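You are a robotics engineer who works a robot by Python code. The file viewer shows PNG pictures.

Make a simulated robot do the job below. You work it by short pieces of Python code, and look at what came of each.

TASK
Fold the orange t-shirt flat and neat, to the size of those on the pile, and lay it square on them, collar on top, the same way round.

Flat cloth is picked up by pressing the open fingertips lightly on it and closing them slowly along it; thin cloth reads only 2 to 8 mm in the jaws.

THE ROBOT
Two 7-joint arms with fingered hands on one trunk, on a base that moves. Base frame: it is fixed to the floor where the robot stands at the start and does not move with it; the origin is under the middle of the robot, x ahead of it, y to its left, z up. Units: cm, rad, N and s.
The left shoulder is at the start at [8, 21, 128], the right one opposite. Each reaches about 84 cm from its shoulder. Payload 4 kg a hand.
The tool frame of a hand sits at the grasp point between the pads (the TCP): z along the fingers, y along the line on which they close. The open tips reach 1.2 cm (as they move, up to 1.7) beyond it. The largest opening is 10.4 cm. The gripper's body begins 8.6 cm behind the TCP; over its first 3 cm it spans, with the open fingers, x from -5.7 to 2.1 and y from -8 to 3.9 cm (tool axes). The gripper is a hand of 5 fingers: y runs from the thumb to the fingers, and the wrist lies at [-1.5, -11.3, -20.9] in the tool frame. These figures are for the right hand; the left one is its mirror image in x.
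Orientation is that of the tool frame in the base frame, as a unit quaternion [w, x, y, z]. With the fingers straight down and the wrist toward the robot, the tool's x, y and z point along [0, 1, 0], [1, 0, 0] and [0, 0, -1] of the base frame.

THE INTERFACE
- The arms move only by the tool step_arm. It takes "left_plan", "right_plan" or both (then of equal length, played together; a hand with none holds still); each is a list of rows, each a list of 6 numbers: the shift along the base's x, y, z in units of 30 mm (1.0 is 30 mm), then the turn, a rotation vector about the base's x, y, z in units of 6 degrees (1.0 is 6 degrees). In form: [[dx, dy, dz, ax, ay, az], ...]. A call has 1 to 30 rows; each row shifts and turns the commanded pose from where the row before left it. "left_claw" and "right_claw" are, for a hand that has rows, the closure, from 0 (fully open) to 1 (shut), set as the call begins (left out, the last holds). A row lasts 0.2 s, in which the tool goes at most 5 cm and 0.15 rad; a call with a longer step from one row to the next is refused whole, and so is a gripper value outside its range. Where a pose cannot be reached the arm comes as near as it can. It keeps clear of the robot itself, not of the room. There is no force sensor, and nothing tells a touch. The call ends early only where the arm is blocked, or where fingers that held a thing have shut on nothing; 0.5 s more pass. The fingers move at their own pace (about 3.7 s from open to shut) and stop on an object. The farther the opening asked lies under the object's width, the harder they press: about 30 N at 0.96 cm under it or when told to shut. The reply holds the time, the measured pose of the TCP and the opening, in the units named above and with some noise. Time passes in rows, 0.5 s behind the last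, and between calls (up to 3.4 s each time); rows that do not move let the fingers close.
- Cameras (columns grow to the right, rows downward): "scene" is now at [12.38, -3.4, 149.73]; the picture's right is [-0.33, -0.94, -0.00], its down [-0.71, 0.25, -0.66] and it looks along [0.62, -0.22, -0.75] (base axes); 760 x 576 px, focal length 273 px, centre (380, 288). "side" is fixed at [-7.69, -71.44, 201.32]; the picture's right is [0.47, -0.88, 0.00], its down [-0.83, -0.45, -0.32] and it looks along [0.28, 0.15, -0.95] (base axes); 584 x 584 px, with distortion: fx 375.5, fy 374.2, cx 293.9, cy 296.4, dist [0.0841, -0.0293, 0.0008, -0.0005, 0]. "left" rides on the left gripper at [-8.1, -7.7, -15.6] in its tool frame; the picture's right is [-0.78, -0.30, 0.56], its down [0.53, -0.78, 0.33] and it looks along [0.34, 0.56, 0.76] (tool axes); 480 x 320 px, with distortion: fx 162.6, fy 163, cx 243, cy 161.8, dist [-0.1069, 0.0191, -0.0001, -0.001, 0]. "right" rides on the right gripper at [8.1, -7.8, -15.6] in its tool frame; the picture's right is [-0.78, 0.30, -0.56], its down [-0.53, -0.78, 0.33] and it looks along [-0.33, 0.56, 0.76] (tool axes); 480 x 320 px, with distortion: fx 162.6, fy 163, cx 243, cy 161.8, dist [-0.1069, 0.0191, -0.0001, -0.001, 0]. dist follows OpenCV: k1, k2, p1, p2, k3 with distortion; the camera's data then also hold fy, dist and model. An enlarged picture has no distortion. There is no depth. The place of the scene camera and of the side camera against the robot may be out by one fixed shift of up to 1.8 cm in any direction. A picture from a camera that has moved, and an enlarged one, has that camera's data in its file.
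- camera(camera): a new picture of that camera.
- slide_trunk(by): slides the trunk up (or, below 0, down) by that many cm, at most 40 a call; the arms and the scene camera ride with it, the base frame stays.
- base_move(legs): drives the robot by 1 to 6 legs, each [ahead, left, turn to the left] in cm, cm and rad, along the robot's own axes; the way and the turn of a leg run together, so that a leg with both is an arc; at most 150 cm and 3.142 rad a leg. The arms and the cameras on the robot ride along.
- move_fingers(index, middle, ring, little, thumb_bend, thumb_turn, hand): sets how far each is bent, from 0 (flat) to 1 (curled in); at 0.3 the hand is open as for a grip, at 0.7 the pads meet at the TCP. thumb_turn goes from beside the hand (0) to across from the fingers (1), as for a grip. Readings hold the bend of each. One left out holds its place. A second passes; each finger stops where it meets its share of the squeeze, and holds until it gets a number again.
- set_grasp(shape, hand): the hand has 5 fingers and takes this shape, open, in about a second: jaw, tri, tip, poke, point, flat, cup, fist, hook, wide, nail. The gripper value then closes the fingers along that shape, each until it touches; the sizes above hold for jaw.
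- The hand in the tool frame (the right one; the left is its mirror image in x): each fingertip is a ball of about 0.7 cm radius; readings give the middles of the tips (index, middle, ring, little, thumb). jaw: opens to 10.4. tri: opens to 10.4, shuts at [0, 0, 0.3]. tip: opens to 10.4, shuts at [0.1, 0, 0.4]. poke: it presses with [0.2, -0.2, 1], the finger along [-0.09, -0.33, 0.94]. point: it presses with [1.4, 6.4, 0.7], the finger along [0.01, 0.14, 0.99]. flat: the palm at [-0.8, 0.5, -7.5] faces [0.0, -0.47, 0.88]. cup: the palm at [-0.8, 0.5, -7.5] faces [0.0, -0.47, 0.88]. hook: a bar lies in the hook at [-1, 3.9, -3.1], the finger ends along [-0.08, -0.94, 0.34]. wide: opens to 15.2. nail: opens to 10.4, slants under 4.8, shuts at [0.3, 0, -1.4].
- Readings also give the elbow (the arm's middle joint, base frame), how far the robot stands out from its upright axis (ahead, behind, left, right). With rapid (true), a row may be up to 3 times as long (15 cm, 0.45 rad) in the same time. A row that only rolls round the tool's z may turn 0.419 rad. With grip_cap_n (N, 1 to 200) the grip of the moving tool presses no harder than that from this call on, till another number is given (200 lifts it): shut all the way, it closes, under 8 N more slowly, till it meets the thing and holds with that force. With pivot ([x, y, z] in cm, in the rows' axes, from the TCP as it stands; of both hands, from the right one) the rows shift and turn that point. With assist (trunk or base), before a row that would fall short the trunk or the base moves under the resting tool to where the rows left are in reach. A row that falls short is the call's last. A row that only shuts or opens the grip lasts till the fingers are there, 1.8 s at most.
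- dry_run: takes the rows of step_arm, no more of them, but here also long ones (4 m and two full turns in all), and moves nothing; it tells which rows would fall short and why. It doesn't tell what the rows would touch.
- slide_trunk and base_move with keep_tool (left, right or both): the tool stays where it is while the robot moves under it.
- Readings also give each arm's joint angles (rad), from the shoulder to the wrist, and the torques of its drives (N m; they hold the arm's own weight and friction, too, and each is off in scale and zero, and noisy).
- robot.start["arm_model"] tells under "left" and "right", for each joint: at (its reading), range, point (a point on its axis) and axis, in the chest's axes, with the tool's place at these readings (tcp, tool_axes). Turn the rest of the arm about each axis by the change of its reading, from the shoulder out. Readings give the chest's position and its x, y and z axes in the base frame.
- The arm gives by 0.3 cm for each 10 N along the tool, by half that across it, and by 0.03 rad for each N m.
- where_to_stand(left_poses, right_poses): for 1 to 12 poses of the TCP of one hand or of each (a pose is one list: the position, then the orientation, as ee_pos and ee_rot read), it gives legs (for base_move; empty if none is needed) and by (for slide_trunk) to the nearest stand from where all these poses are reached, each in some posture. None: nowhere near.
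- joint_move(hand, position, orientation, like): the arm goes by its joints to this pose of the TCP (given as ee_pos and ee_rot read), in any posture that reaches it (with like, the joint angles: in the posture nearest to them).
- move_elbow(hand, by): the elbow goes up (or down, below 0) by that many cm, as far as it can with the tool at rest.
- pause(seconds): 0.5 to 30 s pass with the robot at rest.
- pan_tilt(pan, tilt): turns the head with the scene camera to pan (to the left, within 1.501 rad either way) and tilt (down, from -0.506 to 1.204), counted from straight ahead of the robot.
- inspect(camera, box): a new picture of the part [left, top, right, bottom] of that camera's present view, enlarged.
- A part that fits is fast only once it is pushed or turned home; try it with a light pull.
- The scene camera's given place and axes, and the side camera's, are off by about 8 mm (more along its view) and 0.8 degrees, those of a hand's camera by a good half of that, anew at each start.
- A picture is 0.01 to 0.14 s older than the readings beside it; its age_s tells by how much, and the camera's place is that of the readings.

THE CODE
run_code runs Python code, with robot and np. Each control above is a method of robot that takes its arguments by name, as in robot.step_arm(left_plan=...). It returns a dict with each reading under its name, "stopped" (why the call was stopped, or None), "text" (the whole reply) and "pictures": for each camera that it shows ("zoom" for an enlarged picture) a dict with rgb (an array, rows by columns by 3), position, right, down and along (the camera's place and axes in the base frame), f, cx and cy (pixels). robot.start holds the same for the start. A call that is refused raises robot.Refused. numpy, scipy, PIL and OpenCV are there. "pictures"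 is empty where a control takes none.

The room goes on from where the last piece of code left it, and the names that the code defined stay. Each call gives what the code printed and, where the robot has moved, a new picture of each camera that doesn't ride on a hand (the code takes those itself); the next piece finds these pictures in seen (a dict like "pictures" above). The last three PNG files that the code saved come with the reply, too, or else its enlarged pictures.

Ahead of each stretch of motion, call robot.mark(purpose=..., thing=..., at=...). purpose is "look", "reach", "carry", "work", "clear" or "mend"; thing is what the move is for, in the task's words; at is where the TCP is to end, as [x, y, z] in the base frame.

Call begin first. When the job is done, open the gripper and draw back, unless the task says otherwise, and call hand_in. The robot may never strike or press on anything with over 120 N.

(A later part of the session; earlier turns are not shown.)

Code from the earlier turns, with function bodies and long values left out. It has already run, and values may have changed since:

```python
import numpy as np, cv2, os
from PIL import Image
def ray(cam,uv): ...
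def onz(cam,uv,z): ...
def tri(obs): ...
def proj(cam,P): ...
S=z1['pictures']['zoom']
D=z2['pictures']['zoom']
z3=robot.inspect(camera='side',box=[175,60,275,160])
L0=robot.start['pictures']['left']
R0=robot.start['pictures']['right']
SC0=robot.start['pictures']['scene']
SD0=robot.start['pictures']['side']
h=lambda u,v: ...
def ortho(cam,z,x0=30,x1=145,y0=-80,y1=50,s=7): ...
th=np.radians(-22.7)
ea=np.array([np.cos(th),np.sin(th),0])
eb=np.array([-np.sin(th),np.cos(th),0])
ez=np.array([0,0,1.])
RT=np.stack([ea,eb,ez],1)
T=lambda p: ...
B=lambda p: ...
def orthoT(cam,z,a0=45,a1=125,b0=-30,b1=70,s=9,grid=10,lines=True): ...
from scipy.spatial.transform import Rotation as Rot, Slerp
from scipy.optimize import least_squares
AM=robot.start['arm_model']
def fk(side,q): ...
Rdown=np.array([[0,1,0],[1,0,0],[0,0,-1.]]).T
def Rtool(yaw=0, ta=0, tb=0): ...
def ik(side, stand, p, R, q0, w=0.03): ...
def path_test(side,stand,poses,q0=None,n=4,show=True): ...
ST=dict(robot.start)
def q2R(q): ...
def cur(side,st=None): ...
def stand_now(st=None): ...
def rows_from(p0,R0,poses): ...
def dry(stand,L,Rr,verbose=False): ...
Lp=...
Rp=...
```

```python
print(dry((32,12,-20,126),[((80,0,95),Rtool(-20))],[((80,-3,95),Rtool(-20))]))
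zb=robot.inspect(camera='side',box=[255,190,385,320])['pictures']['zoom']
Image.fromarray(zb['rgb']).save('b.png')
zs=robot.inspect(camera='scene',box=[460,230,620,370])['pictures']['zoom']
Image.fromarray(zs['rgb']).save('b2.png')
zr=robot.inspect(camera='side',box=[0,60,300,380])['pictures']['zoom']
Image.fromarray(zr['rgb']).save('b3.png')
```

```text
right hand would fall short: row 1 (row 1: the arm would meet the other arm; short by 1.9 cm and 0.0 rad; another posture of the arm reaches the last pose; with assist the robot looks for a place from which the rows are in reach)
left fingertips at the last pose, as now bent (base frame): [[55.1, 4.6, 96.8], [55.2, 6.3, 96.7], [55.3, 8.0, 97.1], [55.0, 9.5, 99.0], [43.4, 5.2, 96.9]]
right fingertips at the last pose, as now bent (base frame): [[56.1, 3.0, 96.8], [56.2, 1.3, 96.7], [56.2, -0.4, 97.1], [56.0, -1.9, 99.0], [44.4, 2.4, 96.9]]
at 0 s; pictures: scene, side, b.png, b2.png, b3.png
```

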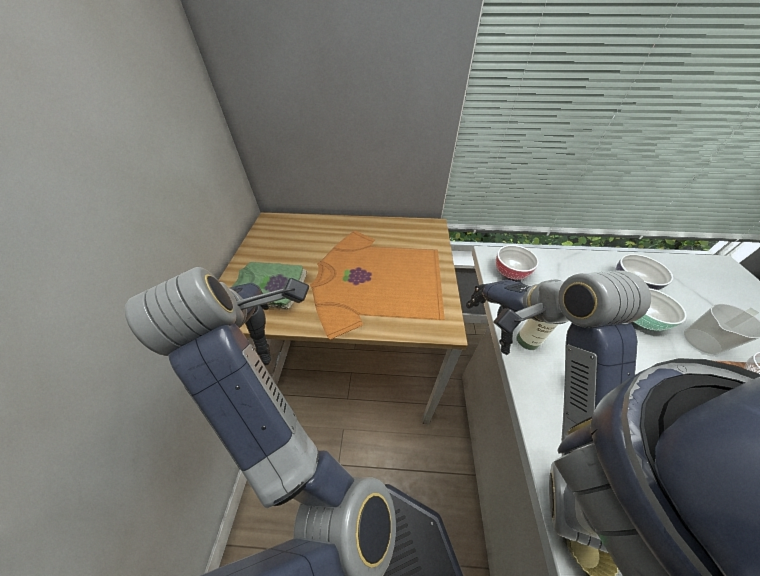

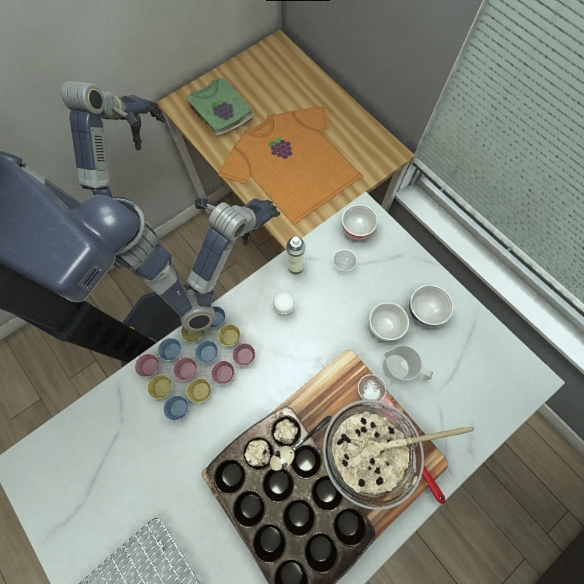

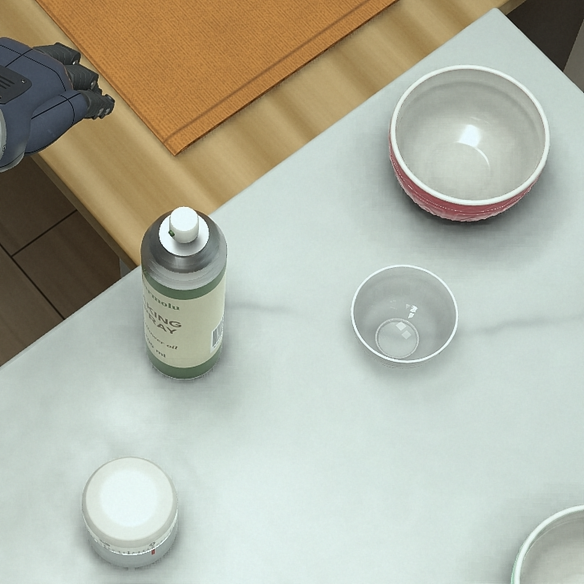

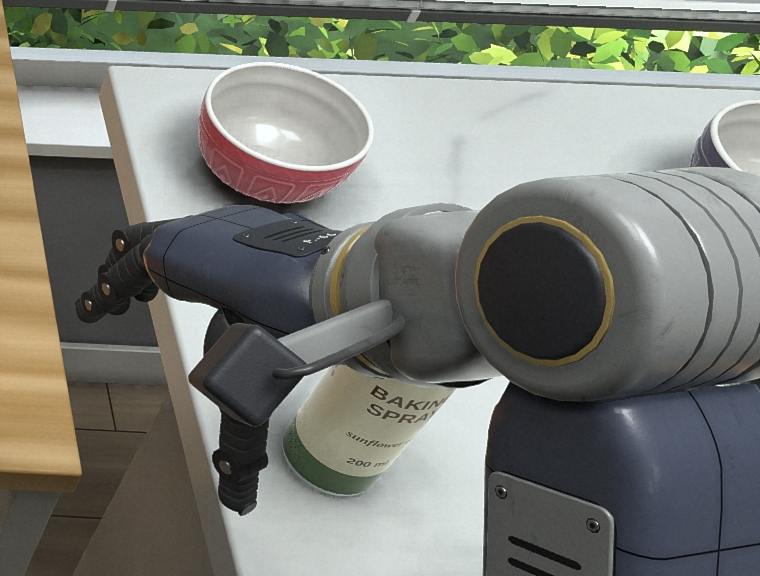

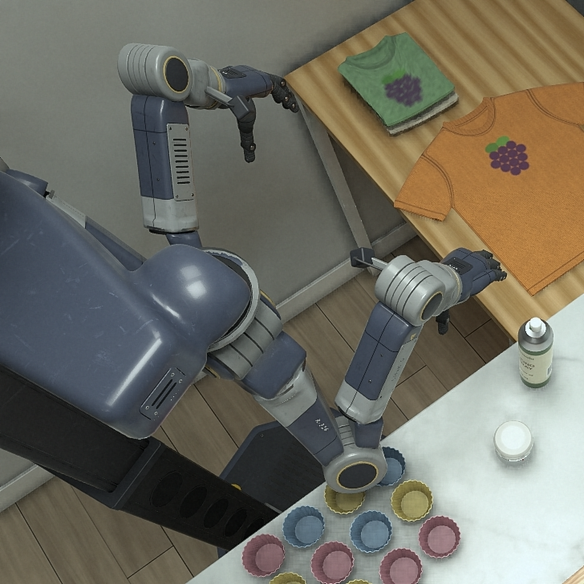

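```python
p,r=tri([(zb,(183,345)),(zs,(332,455))]);print('can base',T(p),r)
for z in(89.5,100,104,108):print(z,T(onz(zb,(184,215),z)).round(1))
print('timer',T(onz(zb,(130,498),94)).round(1),'bowl',T(tri([(zb,(470,137)),(zs,(289,118))])[0]).round(1))
P3=z3['pictures']['zoom']
for n,uv,us in [('fold far',(444,287),(261,247)),('sh far',(290,110),(113,238)),('collar far',(226,120),(101,249))]:
    p,r=tri([(P3,uv),(S,us)]);print(n,T(p).round(1),np.round(r,2))
def segd(p1,q1,p2,q2):
    d1=q1-p1;d2=q2-p2;r=p1-p2;a=d1@d1;e=d2@d2;f=d2@r
    if a<1e-9 and e<1e-9:return np.linalg.norm(r)
    if a<1e-9:s=0;t=np.clip(f/e,0,1)
    else:
        c=d1@r
        if e<1e-9:t=0;s=np.clip(-c/a,0,1)
        else:
            b=d1@d2;dn=a*e-b*b
            s=np.clip((b*f-c*e)/dn,0,1) if dn>1e-9 else 0
            t=(b*s+f)/e
            if t<0:t=0;s=np.clip(-c/a,0,1)
            elif t>1:t=1;s=np.clip((b-c)/a,0,1)
    return np.linalg.norm(p1+d1*s-p2-d2*t)
def handcaps(side,p,R):
    m=np.array([1 if side=='right' else -1,1,1]);w=lambda v:np.array(p)+R@(np.array(v)*m)
    return [('wrist',w([1.0,-11.3,-20.9]),w([-4,-11.3,-20.9]),4.8),('neck',w([-1.5,-11.3,-20.9]),w([-1.5,-5,-12.5]),4.0),
            ('palm',w([-1.5,-5,-12.5]),w([-1.7,1,-6.5]),4.0),('fing',w([-1.7,3,-5]),w([-1.7,1.5,-1.5]),3.2),('thumb',w([0,-4,-8]),w([0,-2,-0.5]),1.5),
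            ('cam',w([8.6,-8.5,-16.6]),w([8.6,-8.5,-16.6]),2.8)]
def armcaps(side,p,R,pts):
    return [('upper',pts[1],pts[3],5.0),('fore',pts[3],pts[5],4.5)]+handcaps(side,p,R)
def capdist(A,Bc):
    return min(((segd(a[1],a[2],b[1],b[2])-a[3]-b[3],a[0],b[0]) for a in A for b in Bc))
OBS=[('can',np.array([51,-32.5,90.]),np.array([51,-32.5,105.]),3.0),('bowl',np.array([74.5,-34.6,90.]),np.array([74.5,-34.6,91.]),7.5),('timer',np.array([39,-38.,90]),np.array([39,-38.,93]),3.5)]
def roomdist(A):
    out=[capdist(A,OBS)]
    for n,p,q,r in A:
        for t in np.linspace(0,1,6):
            x=p+(q-p)*t
            out.append((64.5-x[1]-r,n,'wall'))
            d=np.array([max(x[0]-87.5,0),max(x[1]+25.3,0),max(x[2]-90,0)]);out.append((np.linalg.norm(d)-r,n,'counter'))
    return min(out)
def elbow_circle(side,stand,p,R,q0,n=24):
    # all swivel solutions (approx) by IK from perturbed seeds
    sols=[]
    for d in np.linspace(-1.6,1.6,9):
        q=q0.copy();q[2]+=d
        q,e,pts=ik(side,stand,p,R,q)
        if e<0.1: sols.append((q,pts))
    return sols
def both_test(stand,L,Rr,qL=None,qR=None,sub=3,show=True):
    qL=np.array(AM['left']['at']) if qL is None else qL;qR=np.array(AM['right']['at']) if qR is None else qR
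    def dens(ps):
        o=[(np.array(ps[0][0],float),ps[0][1],True)]
        for (p0,R0),(p1,R1) in zip(ps,ps[1:]):
            for k in range(1,sub+1):
                t=k/sub;o.append((np.array(p0)*(1-t)+np.array(p1)*t,Rot.from_rotvec(Rot.from_matrix(R1@R0.T).as_rotvec()*t).as_matrix()@R0,k==sub))
        return o
    for (pl,Rl,key),(pr,Rr_,_) in zip(dens(L),dens(Rr)):
        qL,el,ptl=ik('left',stand,pl,Rl,qL);qR,er,ptr=ik('right',stand,pr,Rr_,qR)
        A=armcaps('left',pl,Rl,ptl);C=armcaps('right',pr,Rr_,ptr)
        if show and key:
            f=lambda d:'%.0f %s-%s'%d
            print('L',pl.round(),'e%.1f'%el,'elb',ptl[3].round(),f(roomdist(A)),'| R',pr.round(),'e%.1f'%er,'elb',ptr[3].round(),f(roomdist(C)),'| self',f(capdist(A,C)),'q6',qL[5].round(1),qR[5].round(1))
    return qL,qR
for stand in [(32,12,-20,126),(36,16,-20,126),(38,18,-10,126),(34,16,-30,126)]:
    print(stand,dry(stand,Lp,Rp).split('\n')[0]);both_test(stand,Lp,Rp)
```

```text
can base [ 49.95578981 -32.75963452  90.53490713] [np.float64(0.78635705538336), np.float64(0.7863570553833459)]
89.5 [[ 57.6 -24.1  89.5]]
100 [[ 54.1 -28.3 100. ]]
104 [[ 52.8 -29.9 104. ]]
108 [[ 51.5 -31.5 108. ]]
timer [[ 40.  -39.9  94. ]] bowl [ 74.4 -34.9  95.5]
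fold far [81.8 33.6 81.4] [0.42 0.42]
sh far [83.4 53.9 80.4] [0.46 0.46]
collar far [77.2 51.6 84.6] [0.52 0.52]
(32, 12, -20, 126) every row is in reach
L [ 96. -13.  90.] e0.0 elb [ 61.   8. 111.] 13 fing-counter | R [ 66. -13.  90.] e0.0 elb [ 28. -18.  97.] 5 upper-counter | self 6 upper-cam q6 -0.9 -1.3
L [ 96. -13.  79.] e0.1 elb [ 66.  11. 111.] 11 cam-counter | R [ 66. -13.  79.] e0.0 elb [ 25. -21.  99.] 5 upper-counter | self 13 cam-fing q6 -0.5 -0.9
L [ 96. -12. 100.] e0.0 elb [ 58.   6. 111.] 18 fing-counter | R [ 66. -12. 100.] e0.0 elb [ 36. -28. 102.] 5 upper-timer | self 3 fore-cam q6 -1.1 -1.6
L [ 95. -10. 126.] e0.0 elb [ 60.   3. 120.] 30 upper-wall | R [ 65. -10. 126.] e0.0 elb [ 49. -35. 125.] 12 upper-can | self 5 fore-palm q6 -1.4 -2.0
L [ 95.  10. 103.] e0.0 elb [ 60.   9. 108.] 30 upper-wall | R [ 65.  10. 103.] e0.0 elb [ 57. -24. 115.] 6 upper-can | self -6 fore-palm q6 -1.5 -1.6
L [95. 30. 80.] e0.0 elb [ 64.  21. 103.] 19 wrist-wall | R [65. 30. 80.] e0.0 elb [ 57.  -8. 109.] 17 upper-can | self -5 upper-wrist q6 -1.4 -0.8
(36, 16, -20, 126) every row is in reach
L [ 96. -13.  90.] e0.0 elb [ 62.  10. 111.] 13 fing-counter | R [ 66. -13.  90.] e0.0 elb [34.  3. 97.] 8 fing-counter | self 8 upper-cam q6 -0.9 -1.5
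L [ 96. -13.  79.] e0.0 elb [ 67.  13. 110.] 11 cam-counter | R [ 66. -13.  79.] e0.0 elb [33.  7. 99.] 7 palm-counter | self 13 cam-fing q6 -0.5 -1.1
L [ 96. -12. 100.] e0.0 elb [ 59.   9. 111.] 18 fing-counter | R [ 66. -12. 100.] e0.0 elb [ 37. -13.  97.] 9 upper-counter | self 5 fore-cam q6 -1.0 -1.8
L [ 95. -10. 126.] e0.0 elb [ 60.   5. 121.] 26 upper-wall | R [ 65. -10. 126.] e0.0 elb [ 48. -34. 123.] 11 upper-can | self 5 cam-fing q6 -1.3 -2.0
L [ 95.  10. 103.] e0.0 elb [ 60.  11. 108.] 26 upper-wall | R [ 65.  10. 103.] e0.0 elb [ 58. -24. 115.] 7 upper-can | self -4 fore-palm q6 -1.5 -1.6
L [95. 30. 80.] e0.0 elb [ 64.  22. 102.] 19 wrist-wall | R [65. 30. 80.] e0.0 elb [ 60.  -8. 107.] 17 upper-can | self -5 upper-wrist q6 -1.4 -0.9
(38, 18, -10, 126) left hand would fall short: row 2, 3 (row 2: joint 4 at its end (1 is at the shoulder); short by 7.2 cm and 0.0 rad; another posture of the arm reaches the last pose; with assist the robot looks for a place from which the rows are in reach)
L [ 96. -13.  90.] e0.0 elb [ 66.  15. 115.] 13 fing-counter | R [ 66. -13.  90.] e0.0 elb [40.  9. 99.] 8 fing-counter | self 13 cam-fing q6 -0.7 -1.5
L [ 96. -13.  79.] e2.7 elb [ 65.  16. 112.] 11 cam-counter | R [ 66. -13.  79.] e0.0 elb [ 40.  12. 100.] 7 palm-counter | self 13 cam-fing q6 -0.4 -1.2
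L [ 96. -12. 100.] e0.0 elb [ 58.  10. 118.] 18 fing-counter | R [ 66. -12. 100.] e0.0 elb [41. -4. 96.] 13 fing-counter | self 5 fore-cam q6 -0.8 -1.9
L [ 95. -10. 126.] e0.0 elb [ 55.   8. 128.] 22 upper-wall | R [ 65. -10. 126.] e0.0 elb [ 47. -33. 123.] 10 upper-can | self 5 cam-fing q6 -1.1 -2.0
L [ 95.  10. 103.] e0.0 elb [ 56.   9. 118.] 22 upper-wall | R [ 65.  10. 103.] e0.0 elb [ 65. -24. 124.] 17 upper-can | self -7 upper-cam q6 -1.2 -1.5
L [95. 30. 80.] e0.0 elb [ 66.  20. 108.] 19 wrist-wall | R [65. 30. 80.] e0.0 elb [ 69.  -5. 112.] 23 upper-can | self -1 upper-fore q6 -1.3 -1.0
(34, 16, -30, 126) every row is in reach
L [ 96. -13.  90.] e0.0 elb [ 61.   7. 109.] 13 fing-counter | R [ 66. -13.  90.] e0.0 elb [ 28. -12.  97.] 8 fing-counter | self 5 upper-cam q6 -1.0 -1.4
L [ 96. -13.  79.] e0.0 elb [ 63.  10. 108.] 11 cam-counter | R [ 66. -13.  79.] e0.0 elb [29.  1. 97.] 7 palm-counter | self 12 fore-cam q6 -0.6 -1.1
L [ 96. -12. 100.] e0.0 elb [ 58.   6. 110.] 18 fing-counter | R [ 66. -12. 100.] e0.0 elb [ 34. -19.  99.] 6 upper-counter | self 4 fore-cam q6 -1.1 -1.7
L [ 95. -10. 126.] e0.0 elb [ 60.   2. 120.] 29 upper-wall | R [ 65. -10. 126.] e0.0 elb [ 46. -31. 120.] 8 upper-can | self 5 fore-fing q6 -1.4 -2.0
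L [ 95.  10. 103.] e0.0 elb [ 61.   9. 108.] 29 upper-wall | R [ 65.  10. 103.] e0.0 elb [ 50. -22. 110.] 4 upper-can | self -6 fore-palm q6 -1.6 -1.6
L [95. 30. 80.] e0.0 elb [ 65.  19. 102.] 19 wrist-wall | R [65. 30. 80.] e0.0 elb [ 52.  -8. 105.] 16 upper-can | self -5 upper-wrist q6 -1.4 -0.8
at 0 s; pictures: scene, side
```

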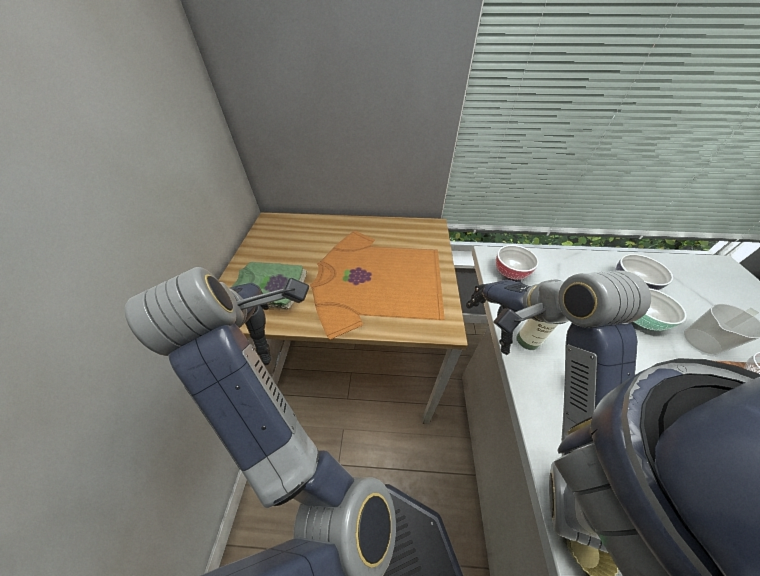

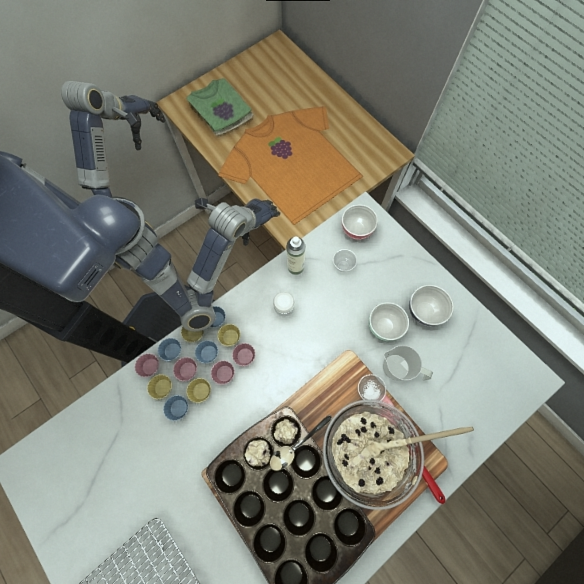

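```python
OBS[0]=('can',np.array([50.3,-32.7,90.]),np.array([50.3,-32.7,109.]),3.0)
def shift(ps,dz): return [(np.array(p,float)+[0,0,dz],R) for p,R in ps]
for stand in [(37,22,-35,122),(35,20,-35,122),(35,20,-25,122)]:
    up=20
    L1=[((86,-8,96),Rtool(-45)),((95.5,-12,86),Rtool(-55)),((95.5,-12,79),Rtool(-55)),((94,-11,92),Rtool(-65)),((94,-11,106),Rtool(-75,0,-10))]
    R1=[((64,-10,96),Rtool(10)),((67.5,-12,86),Rtool(40)),((67.5,-12,79),Rtool(40)),((68,-11,92),Rtool(45)),((68,-11,106),Rtool(55,0,-10))]
    L2=[((94,-11,126),Rtool(-75,0,-10)),((93,3,110),Rtool(-80,0,-5)),((93,17,95),Rtool(-80)),((93,30,80),Rtool(-80))]
    R2=[((68,-11,126),Rtool(55,0,-10)),((67,3,110),Rtool(65,0,-5)),((67,17,95),Rtool(75)),((67,30,80),Rtool(80))]
    print(stand,dry(stand,L1+shift(L2,-up),R1+shift(R2,-up)).split('\nleft fingertips')[0])
    qL,qR=both_test(stand,L1,R1)
    both_test(stand[:3]+(stand[3]+up,),L2,R2,qL,qR)
```

```text
(37, 22, -35, 122) every row is in reach
L [86. -8. 96.] e0.0 elb [ 54.  11. 103.] 16 fing-counter | R [ 64. -10.  96.] e0.0 elb [ 31. -16.  97.] 7 upper-counter | self 7 cam-palm q6 -1.4 -1.6
L [ 96. -12.  86.] e0.0 elb [ 63.  11. 105.] 13 palm-counter | R [ 68. -12.  86.] e0.0 elb [ 32. -16.  97.] 6 fore-can | self 11 cam-palm q6 -1.0 -1.4
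L [ 96. -12.  79.] e0.0 elb [ 64.  13. 103.] 13 palm-counter | R [ 68. -12.  79.] e0.0 elb [ 31. -14.  96.] 5 neck-counter | self 11 cam-palm q6 -0.8 -1.3
L [ 94. -11.  92.] e0.0 elb [ 63.  11. 106.] 13 fing-counter | R [ 68. -11.  92.] e0.0 elb [ 34. -20. 100.] 5 fore-can | self 10 cam-palm q6 -1.3 -1.5
L [ 94. -11. 106.] e0.0 elb [ 64.   8. 111.] 21 fing-counter | R [ 68. -11. 106.] e0.0 elb [ 37. -24. 106.] 4 fore-can | self 8 fore-fing q6 -1.5 -1.7
L [ 94. -11. 126.] e0.0 elb [ 64.   8. 131.] 25 upper-wall | R [ 68. -11. 126.] e0.0 elb [ 37. -24. 126.] 15 upper-can | self 8 fore-fing q6 -1.5 -1.7
L [ 93.   3. 110.] e0.0 elb [ 62.  15. 121.] 25 upper-wall | R [ 67.   3. 110.] e0.0 elb [ 36. -17. 118.] 15 upper-can | self 4 fore-palm q6 -1.6 -1.4
L [93. 17. 95.] e0.0 elb [ 63.  21. 116.] 25 upper-wall | R [67. 17. 95.] e0.0 elb [ 41. -11. 116.] 17 upper-can | self 4 upper-neck q6 -1.5 -1.1
L [93. 30. 80.] e0.0 elb [ 70.  29. 116.] 18 wrist-wall | R [67. 30. 80.] e0.0 elb [ 48.   1. 117.] 27 upper-can | self 9 upper-wrist q6 -1.3 -0.6
(35, 20, -35, 122) every row is in reach
L [86. -8. 96.] e0.0 elb [ 53.   9. 103.] 16 fing-counter | R [ 64. -10.  96.] e0.0 elb [ 31. -19.  97.] 5 upper-counter | self 6 fore-cam q6 -1.4 -1.6
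L [ 96. -12.  86.] e0.0 elb [ 63.  10. 105.] 13 palm-counter | R [ 68. -12.  86.] e0.0 elb [ 31. -19.  97.] 5 upper-counter | self 11 cam-palm q6 -1.0 -1.4
L [ 96. -12.  79.] e0.0 elb [ 63.  11. 104.] 13 palm-counter | R [ 68. -12.  79.] e0.0 elb [ 30. -16.  96.] 5 neck-counter | self 11 cam-palm q6 -0.8 -1.2
L [ 94. -11.  92.] e0.0 elb [ 63.   9. 106.] 13 fing-counter | R [ 68. -11.  92.] e0.0 elb [ 34. -22. 100.] 4 fore-can | self 10 cam-palm q6 -1.3 -1.5
L [ 94. -11. 106.] e0.0 elb [ 64.   7. 111.] 21 fing-counter | R [ 68. -11. 106.] e0.0 elb [ 37. -26. 106.] 3 fore-can | self 7 fore-fing q6 -1.5 -1.6
L [ 94. -11. 126.] e0.0 elb [ 64.   7. 131.] 27 upper-wall | R [ 68. -11. 126.] e0.0 elb [ 37. -26. 126.] 15 upper-can | self 7 fore-fing q6 -1.5 -1.6
L [ 93.   3. 110.] e0.0 elb [ 62.  13. 121.] 27 upper-wall | R [ 67.   3. 110.] e0.0 elb [ 36. -19. 119.] 14 upper-can | self 3 fore-palm q6 -1.6 -1.4
L [93. 17. 95.] e0.0 elb [ 64.  20. 117.] 27 upper-wall | R [67. 17. 95.] e0.0 elb [ 42. -12. 117.] 15 upper-can | self 3 upper-neck q6 -1.5 -1.0
L [93. 30. 80.] e0.0 elb [ 70.  29. 117.] 18 wrist-wall | R [67. 30. 80.] e0.0 elb [ 47.   3. 118.] 29 fing-wall | self 10 upper-wrist q6 -1.2 -0.6
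(35, 20, -25, 122) every row is in reach
L [86. -8. 96.] e0.0 elb [ 53.  11. 105.] 16 fing-counter | R [ 64. -10.  96.] e0.0 elb [ 32. -16.  95.] 6 upper-counter | self 7 fore-cam q6 -1.3 -1.7
L [ 96. -12.  86.] e0.0 elb [ 64.  13. 108.] 13 palm-counter | R [ 68. -12.  86.] e0.0 elb [ 32. -17.  96.] 5 upper-counter | self 11 cam-palm q6 -0.9 -1.5
L [ 96. -12.  79.] e0.0 elb [ 66.  15. 107.] 13 palm-counter | R [ 68. -12.  79.] e0.0 elb [ 31. -13.  94.] 5 neck-counter | self 11 cam-palm q6 -0.7 -1.3
L [ 94. -11.  92.] e0.0 elb [ 63.  12. 109.] 13 fing-counter | R [ 68. -11.  92.] e0.0 elb [ 35. -21.  98.] 5 upper-counter | self 10 cam-palm q6 -1.2 -1.6
L [ 94. -11. 106.] e0.0 elb [ 63.  10. 114.] 21 fing-counter | R [ 68. -11. 106.] e0.0 elb [ 38. -26. 104.] 2 fore-can | self 9 cam-fing q6 -1.4 -1.7
L [ 94. -11. 126.] e0.0 elb [ 63.  10. 134.] 24 upper-wall | R [ 68. -11. 126.] e0.0 elb [ 38. -26. 124.] 13 upper-can | self 9 cam-fing q6 -1.4 -1.7
L [ 93.   3. 110.] e0.0 elb [ 62.  15. 123.] 24 upper-wall | R [ 67.   3. 110.] e0.0 elb [ 37. -18. 117.] 13 upper-can | self 6 fore-palm q6 -1.5 -1.4
L [93. 17. 95.] e0.0 elb [ 63.  22. 118.] 24 upper-wall | R [67. 17. 95.] e0.0 elb [ 42. -13. 115.] 15 upper-can | self 6 upper-wrist q6 -1.5 -1.1
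L [93. 30. 80.] e0.0 elb [ 70.  33. 119.] 18 wrist-wall | R [67. 30. 80.] e0.0 elb [ 50.  -1. 117.] 25 upper-can | self 12 cam-palm q6 -1.1 -0.5
at 0 s; pictures: scene, side
```

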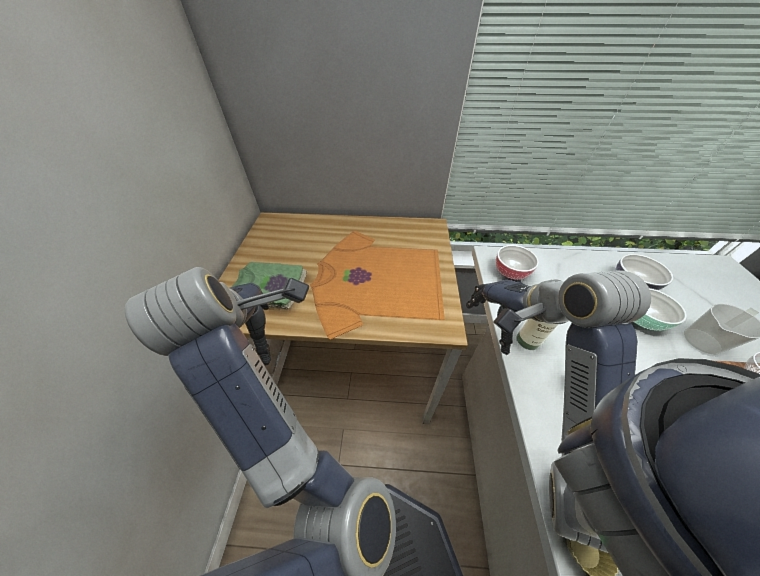

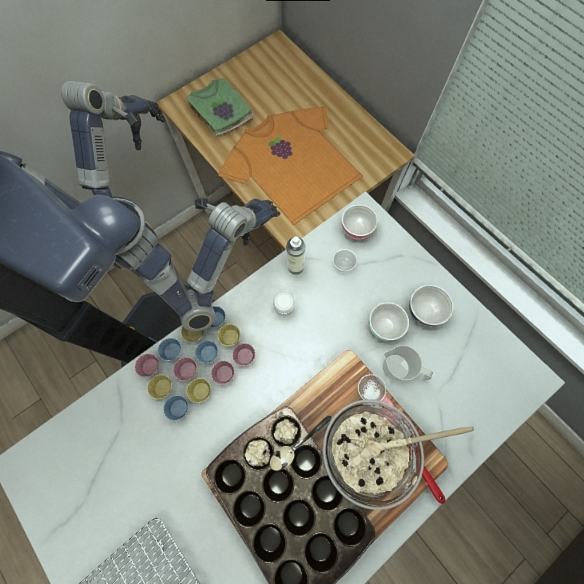

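```python
from scipy.interpolate import PchipInterpolator, CubicSpline
def upd(r):
    global ST
    for k,v in r.items():
        if k not in('pictures','text'): ST[k]=v
    return r
def yawtilt(R):
    return np.degrees(np.arctan2(R[1,1],R[0,1])).round(1),np.degrees(np.arccos(np.clip(-R[2,2],-1,1))).round(1)
def report(r=None):
    if r is not None and r.get('stopped'): print('STOPPED',r['stopped'])
    caps={}
    sn=stand_now();Rc=RT.T@np.array(ST['chest axes']).T;c=T(ST['chest position'])
    for s in('left','right'):
        p,R=cur(s);q=np.array(ST[s+'_joint angles']);pts=fk(s,q)[2]@Rc.T+c
        caps[s]=armcaps(s,p,R,pts)
        print(s,p.round(2),'yaw/tilt',*yawtilt(R),'gap',ST[s+'_finger_gap'],'elbow',T(ST[s+'_elbow']).round(),'q',q.round(2),'room %.0f %s-%s'%roomdist(caps[s]))
    print('stand',np.round(sn,1),'self %.0f %s-%s'%capdist(caps['left'],caps['right']),'t',ST['clock'])
CMD={s:cur(s) for s in('left','right')}
def sync(sides=('left','right')):
    for s in sides: CMD[s]=cur(s)
def sample(p0,R0,poses,ts,us):
    P=np.array([p0]+[np.array(p,float) for p,_ in poses])
    V=np.array([np.zeros(3)]+[Rot.from_matrix(R@R0.T).as_rotvec() for _,R in poses])
    fp=PchipInterpolator(ts,P);fv=PchipInterpolator(ts,V)
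    return [(fp(u),Rot.from_rotvec(fv(u)).as_matrix()@R0) for u in us]
def plan(L=None,R=None,v=12,n=None,ease=0.25):
    W={s:w for s,w in(('left',L),('right',R)) if w}
    m=len(next(iter(W.values())));seg=np.zeros(m)
    for s,w in W.items():
        p0,R0=CMD[s]
        for i,(p,Rr) in enumerate(w):
            d=max(np.linalg.norm(np.array(p)-p0),Rot.from_matrix(Rr@R0.T).magnitude()*25,1e-3);seg[i]=max(seg[i],d);p0,R0=np.array(p,float),Rr
    ts=np.r_[0,np.cumsum(seg)]
    if n is None: n=max(2,int(np.ceil(ts[-1]/v/0.2/(1-ease))))
    t=(np.arange(n)+.5)/n;sp=np.minimum(1,np.minimum(t,1-t)/ease) if ease>0 else np.ones(n)
    us=np.cumsum(sp)/sp.sum()*ts[-1]
    return {s:sample(*CMD[s],w,ts,us) for s,w in W.items()}
def run(pl,claw=None,rep=True,**kw):
    n=len(next(iter(pl.values())))
    for i in range(0,n,30):
        a=dict(kw)
        for s,ps in pl.items():
            a[s+'_plan']=rows_from(*CMD[s],ps[i:i+30])
            if claw is not None and i==0:
                c=claw[s] if isinstance(claw,dict) else claw
                if c is not None:a[s+'_claw']=float(c)
        r=upd(robot.step_arm(**a))
        for s,ps in pl.items(): CMD[s]=ps[i:i+30][-1]
        if r['stopped']:
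            print(r['text']);sync(pl.keys());break
    if rep:report(r)
    return r
def qs(): return np.array(ST['left_joint angles']),np.array(ST['right_joint angles'])
def preview(pl,step=4):
    n=len(next(iter(pl.values())));idx=sorted(set(list(range(step-1,n,step))+[n-1]))
    g=lambda s:[pl[s][i] if s in pl else CMD[s] for i in idx]
    both_test(stand_now(),g('left'),g('right'),*qs(),sub=1)
    kw={s+'_plan':rows_from(*CMD[s],ps[::max(1,int(np.ceil(n/29)))]+[ps[-1]] if n>30 else ps) for s,ps in pl.items()}
    print(n,'rows:',robot.dry_run(**kw)['text'].split('\nleft fingertips')[0].split('\nright fingertips')[0])
def tostand(stand,p,R):
    sn=stand_now();M=Rot.from_euler('z',sn[2]-stand[2],degrees=True).as_matrix()
    return (M@(np.array(p,float)-[stand[0],stand[1],stand[3]])+[sn[0],sn[1],sn[3]],M@R)
def mark(purpose,thing,p): robot.mark(purpose=purpose,thing=thing,at=[float(x) for x in B(p)])
S1=(37.5,23,-35,128)
pl=plan([tostand(S1,(91,-7,101),Rtool(-50))],[tostand(S1,(66,-8,101),Rtool(20))],v=18)
preview(pl)
```

```text
L [ 45.  26. 105.] e0.0 elb [ 16.   8. 108.] 32 palm-wall | R [ 44.  -9. 102.] e0.0 elb [ 20. -27. 100.] 5 upper-counter | self 17 fore-cam q6 -1.6 -1.7
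L [ 53.  29. 102.] e0.0 elb [ 20.  11. 110.] 29 wrist-wall | R [ 42.   5. 101.] e0.0 elb [ 28. -26. 103.] 8 upper-counter | self 10 fore-cam q6 -1.4 -1.6
L [ 54.  29. 101.] e0.0 elb [ 21.  12. 110.] 28 wrist-wall | R [ 42.   8. 101.] e0.0 elb [ 30. -25. 104.] 9 upper-counter | self 9 upper-cam q6 -1.3 -1.6
10 rows: every row is in reach
at 0 s; pictures: scene, side
```

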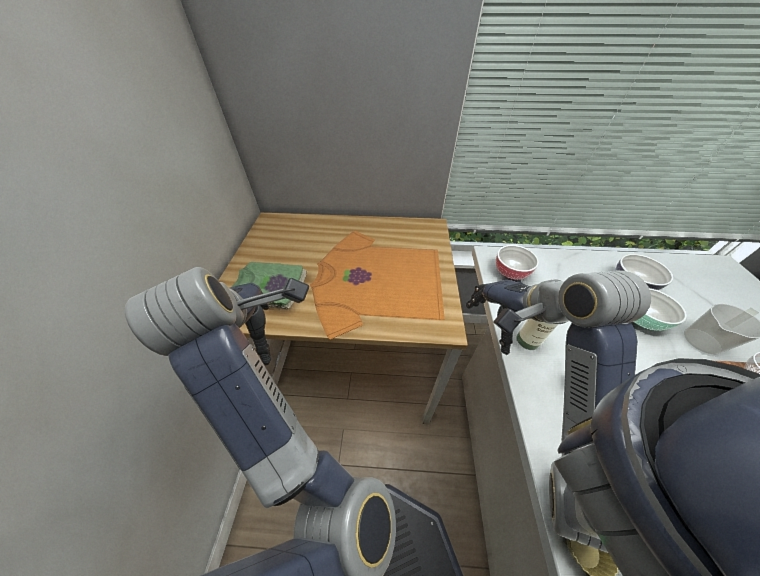

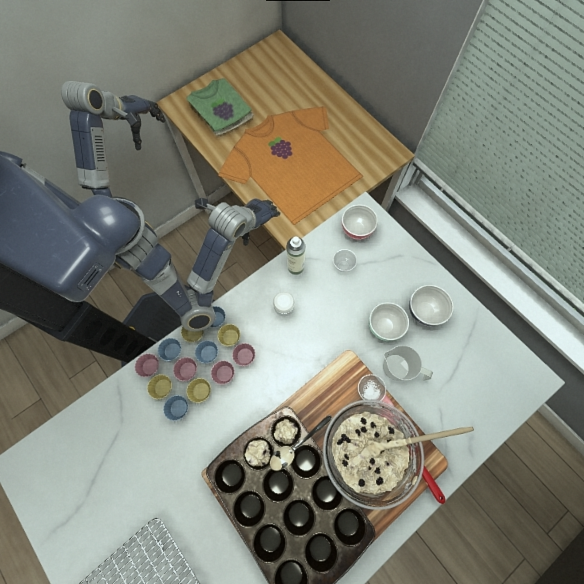

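```python
mark('reach','hem corners of the orange t-shirt',pl['right'][-1][0])
r=run(pl,claw=0.6)
print(ST['left_fingertips'],ST['right_fingertips'],ST['left_bend'],ST['stands out'])
def drive_check(target,n=8):
    sn=np.array(stand_now());out=[]
    Rc=RT.T@np.array(ST['chest axes']).T;c=T(ST['chest position'])
    for t in np.linspace(0,1,n+1):
        s=sn+(np.array(target)-sn)*t
        M=Rot.from_euler('z',s[2]-sn[2],degrees=True).as_matrix();o0=np.array([sn[0],sn[1],sn[3]]);o1=np.array([s[0],s[1],s[3]])
        ds=[]
        for sd in('left','right'):
            p,R=cur(sd);pts=fk(sd,np.array(ST[sd+'_joint angles']))[2]@Rc.T+c
            ds.append('%.0f %s-%s'%roomdist(armcaps(sd,M@(p-o0)+o1,M@R,(pts-o0)@M.T+o1)))
        print(np.round(s),ds)
drive_check(S1)
HL1=robot.camera(camera='left')['pictures']['left'];HR1=robot.camera(camera='right')['pictures']['right']
```

```text
left [ 53.98  29.32 101.03] yaw/tilt 7.7 0.2 gap 4.22 elbow [ 21.  12. 110.] q [-0.79  0.97  0.96  1.38 -0.5  -1.35 -0.48] room 28 wrist-wall
right [ 41.44   7.63 101.13] yaw/tilt 77.6 0.3 gap 4.19 elbow [ 30. -25. 104.] q [ 0.84  0.64 -1.14  2.03  0.89 -1.56 -0.22] room 8 upper-counter
stand [1.00e-01 1.00e-01 2.26e+01 1.28e+02] self 9 cam-palm t 3.1
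[[-0.6, 2.78, 0.38], [1.14, 2.82, 0.29], [2.81, 2.86, 0.0], [4.22, 3.04, -1.2], [-0.04, -2.92, 0.32]] [[0.62, 2.77, 0.34], [-1.05, 2.75, 0.29], [-2.7, 2.86, -0.02], [-4.31, 2.97, -1.17], [-0.08, -2.78, 0.3]] [0.54, 0.55, 0.54, 0.54, 0.54, 1.0] [68.0, 27.0, 30.0, 42.0]
[  0.   0.  23. 128.] ['28 wrist-wall', '8 upper-counter']
[  5.   3.  15. 128.] ['31 wrist-wall', '8 upper-counter']
[  9.   6.   8. 128.] ['32 upper-wall', '8 upper-counter']
[ 14.   9.   1. 128.] ['30 upper-wall', '8 upper-counter']
[ 19.  12.  -6. 128.] ['28 upper-wall', '8 upper-counter']
[ 23.  14. -13. 128.] ['26 upper-wall', '9 upper-counter']
[ 28.  17. -21. 128.] ['25 upper-wall', '9 upper-counter']
[ 33.  20. -28. 128.] ['23 fing-counter', '10 upper-counter']
[ 38.  23. -35. 128.] ['20 fing-counter', '11 upper-counter']
at 3 s; pictures: scene, side
```

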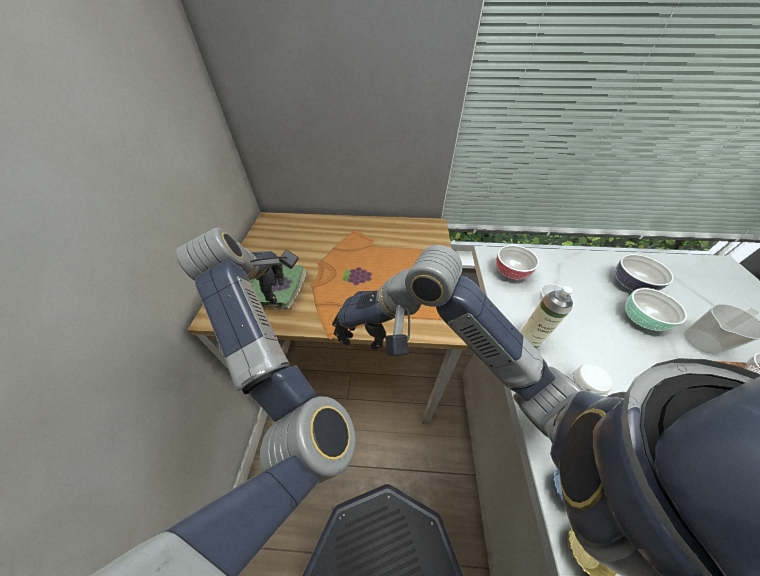

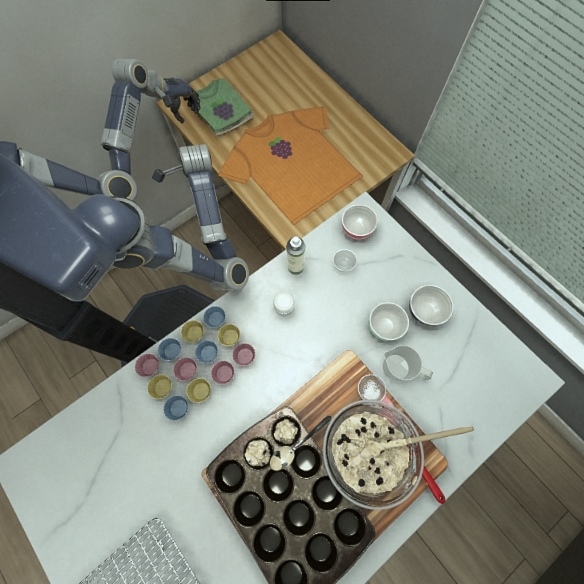

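```python
def leg_to(target,twist=1.0):
    sn=stand_now();h=np.radians(sn[2]);dth=np.radians(target[2])-h
    d=np.array([target[0]-sn[0],target[1]-sn[1]])
    rot=lambda a:np.array([[np.cos(a),-np.sin(a)],[np.sin(a),np.cos(a)]])
    d=rot(-h)@d
    if abs(dth)>1e-6:
        d=rot(-dth/2*twist)@d*(1+twist*((dth/2)/np.sin(dth/2)-1))
    return [float(d[0]),float(d[1]),float(dth)]
mark('reach','hem corners of the orange t-shirt',(66,-8,101))
lg=leg_to((13,9,3),0.5);print(lg)
r=upd(robot.base_move(legs=[lg]));sync();report(r)
sn=stand_now()
twist=1.0 if sn[1]<9 else 0.0
print('twist',twist,ST['robot x, y, heading'])
```

```text
[15.002422423756167, 4.561781222292966, -0.3418298626428829]
left [ 74.38  17.21 101.04] yaw/tilt -12.0 0.1 gap 4.22 elbow [ 37.  12. 110.] q [-0.79  0.97  0.96  1.38 -0.5  -1.36 -0.48] room 30 upper-wall
right [ 55.28   1.02 101.12] yaw/tilt 57.9 0.3 gap 4.19 elbow [ 34. -26. 104.] q [ 0.84  0.64 -1.14  2.03  0.89 -1.56 -0.22] room 8 upper-timer
stand [ 13.4   7.9   2.8 128. ] self 9 cam-palm t 5.3
twist 1.0 [15.46, 2.14, -0.347]
at 5 s; pictures: scene, side
```

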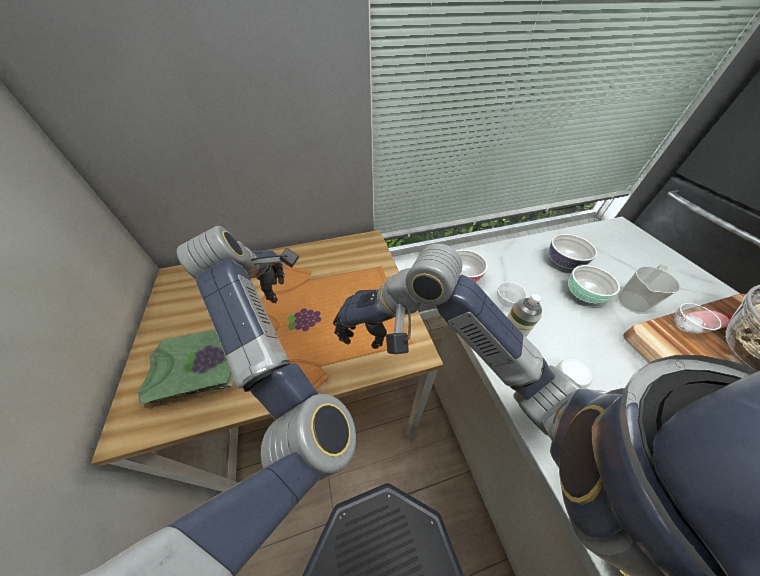

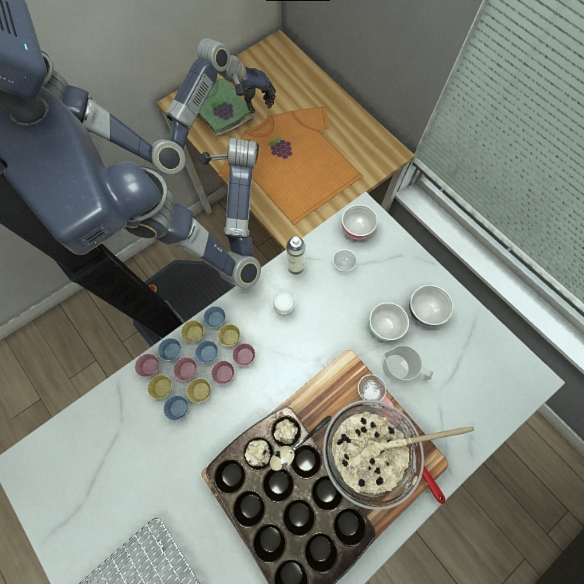

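```python
def snap(c): return robot.camera(camera=c)['pictures'][c]
def zoom(c,box): return robot.inspect(camera=c,box=[int(x) for x in box])['pictures']['zoom']
SC2=seen['scene'];HL2=snap('left');HR2=snap('right')
S2a=zoom('scene',[90,220,450,480]);S2p=zoom('scene',[125,310,255,420])
r=upd(robot.base_move(legs=[leg_to(S1[:3])]));sync();report(r)
HL3=snap('left');HR3=snap('right')
Image.fromarray(np.vstack([cv2.resize(h['rgb'],(960,640),interpolation=cv2.INTER_CUBIC) for h in(HL3,HR3)])).save('h.png')
Image.fromarray(S2p['rgb']).save('p.png')
```

```text
left [ 91.01  -6.9  101.15] yaw/tilt -49.8 0.3 gap 4.22 elbow [ 59.  12. 110.] q [-0.79  0.97  0.96  1.38 -0.5  -1.36 -0.48] room 20 fing-counter
right [ 66.02  -7.99 101.18] yaw/tilt 20.1 0.4 gap 4.19 elbow [ 32. -16. 104.] q [ 0.84  0.64 -1.14  2.03  0.89 -1.56 -0.22] room 11 upper-counter
stand [ 37.6  22.5 -34.8 128. ] self 9 cam-palm t 7.6
at 8 s; pictures: scene, side, h.png, p.png
```

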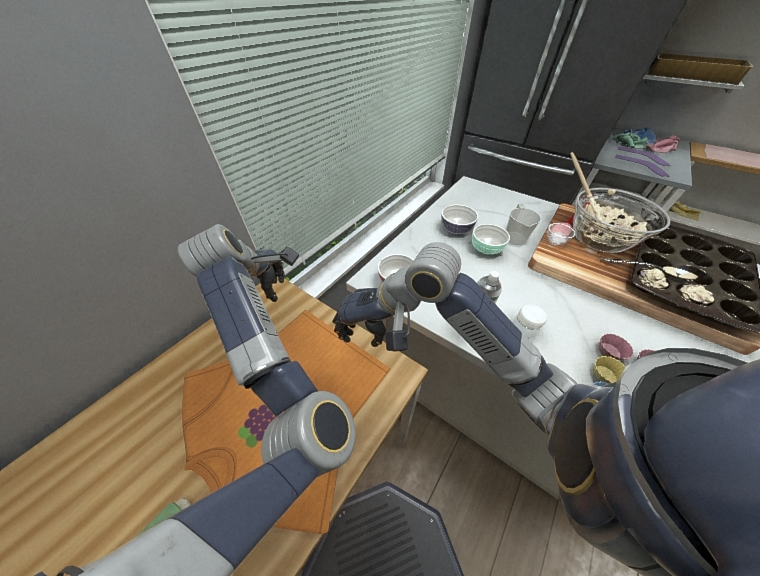

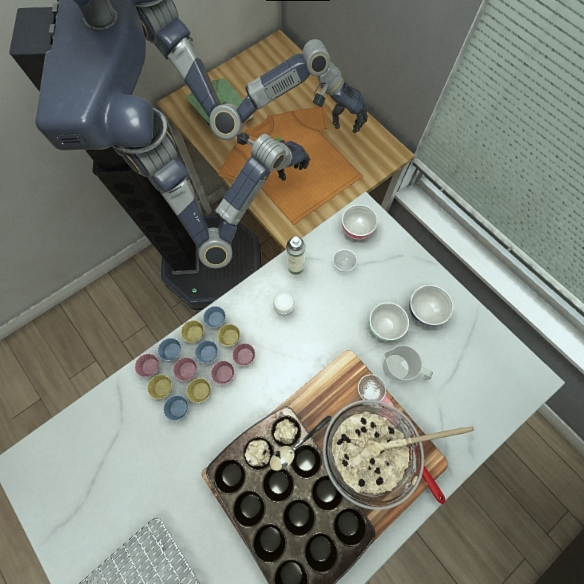

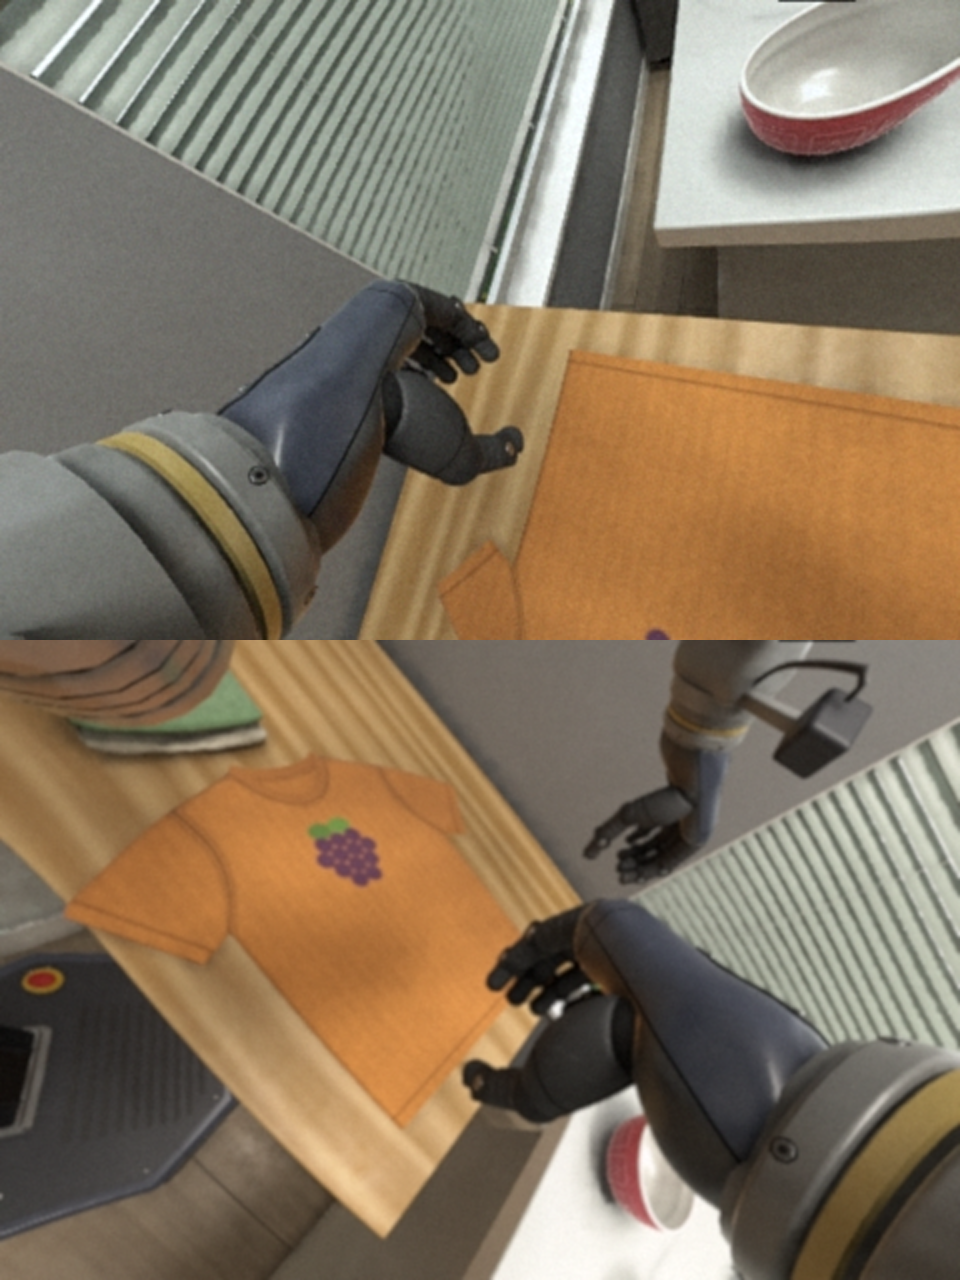

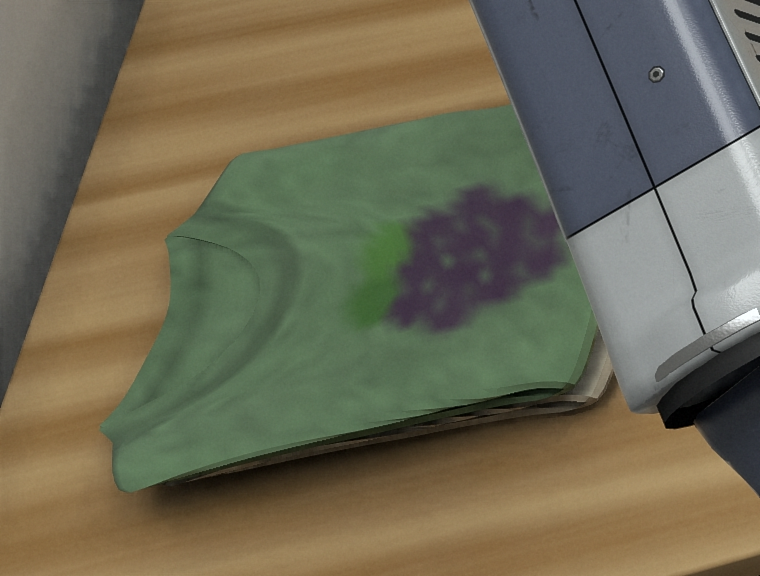

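```python
mark('look','orange t-shirt',cur('right')[0])
r=upd(robot.pan_tilt(pan=0.35,tilt=1.1));SC3=r['pictures']['scene']
S3=zoom('scene',[200,130,600,433])
imgs=dict(S=(S,'scene'),D=(D,'side'),L0=(L0,'left'),R0=(R0,'right'),HL1=(HL1,'left'),HR1=(HR1,'right'),HL2=(HL2,'left'),HR2=(HR2,'right'),HL3=(HL3,'left'),HR3=(HR3,'right'),S2a=(S2a,'scene'),S3=(S3,'scene'))
tiles=[]
for k,(c,_) in imgs.items():
    im=orthoT(c,78,50,115,-25,65,5);cv2.putText(im,k,(200,30),0,0.8,(255,0,0),2);tiles.append(im)
Image.fromarray(np.vstack([np.hstack(tiles[i:i+3]) for i in range(0,12,3)])).save('t.png')
```

```text
Traceback (most recent call last):
  File "code15", line 3, in <module>
    r=upd(robot.pan_tilt(pan=0.35,tilt=1.1));SC3=r['pictures']['scene']
                                                 ~~~~~~~~~~~~~^^^^^^^^^
KeyError: 'scene'
at 9 s; pictures: scene, side
```

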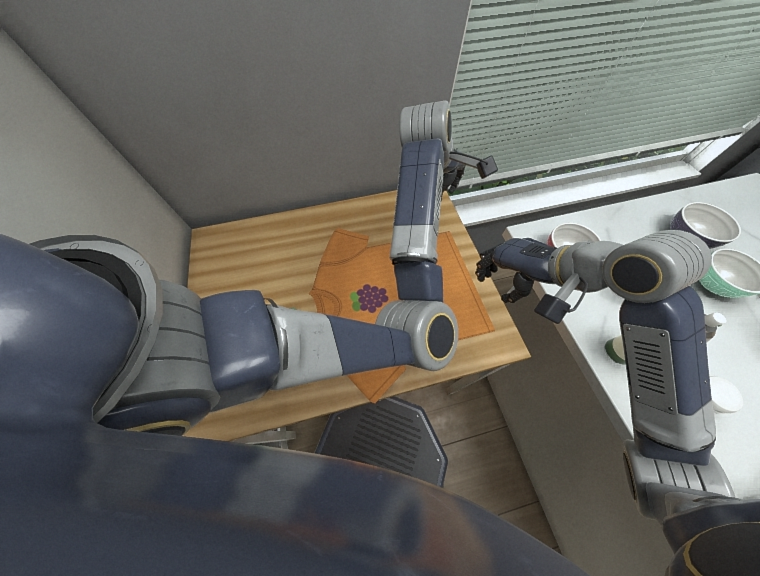

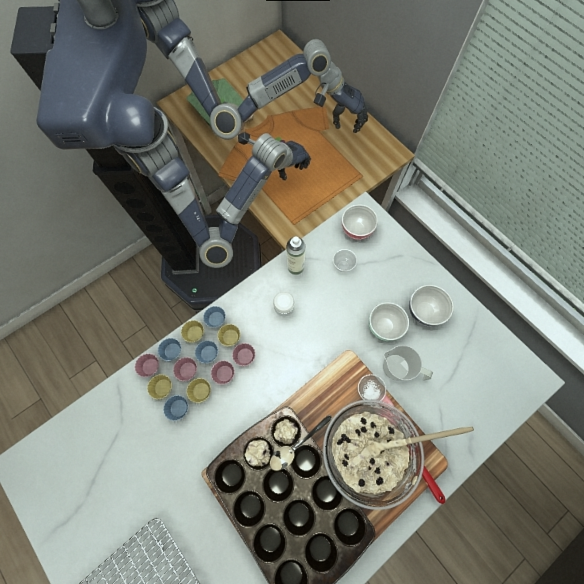

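```python
SC3=seen['scene']
S3=zoom('scene',[280,190,560,410])
imgs=dict(S=(S,'scene'),D=(D,'side'),L0=(L0,'left'),R0=(R0,'right'),HL1=(HL1,'left'),HR1=(HR1,'right'),HL2=(HL2,'left'),HR2=(HR2,'right'),HL3=(HL3,'left'),HR3=(HR3,'right'),S2a=(S2a,'scene'),S3=(S3,'scene'))
tiles=[]
for k,(c,_) in imgs.items():
    im=orthoT(c,78,50,115,-25,65,5);cv2.putText(im,k,(200,30),0,0.8,(255,0,0),2);tiles.append(im)
Image.fromarray(np.vstack([np.hstack(tiles[i:i+3]) for i in range(0,12,3)])).save('t.png')
```

```text
at 9 s; pictures: t.png
```

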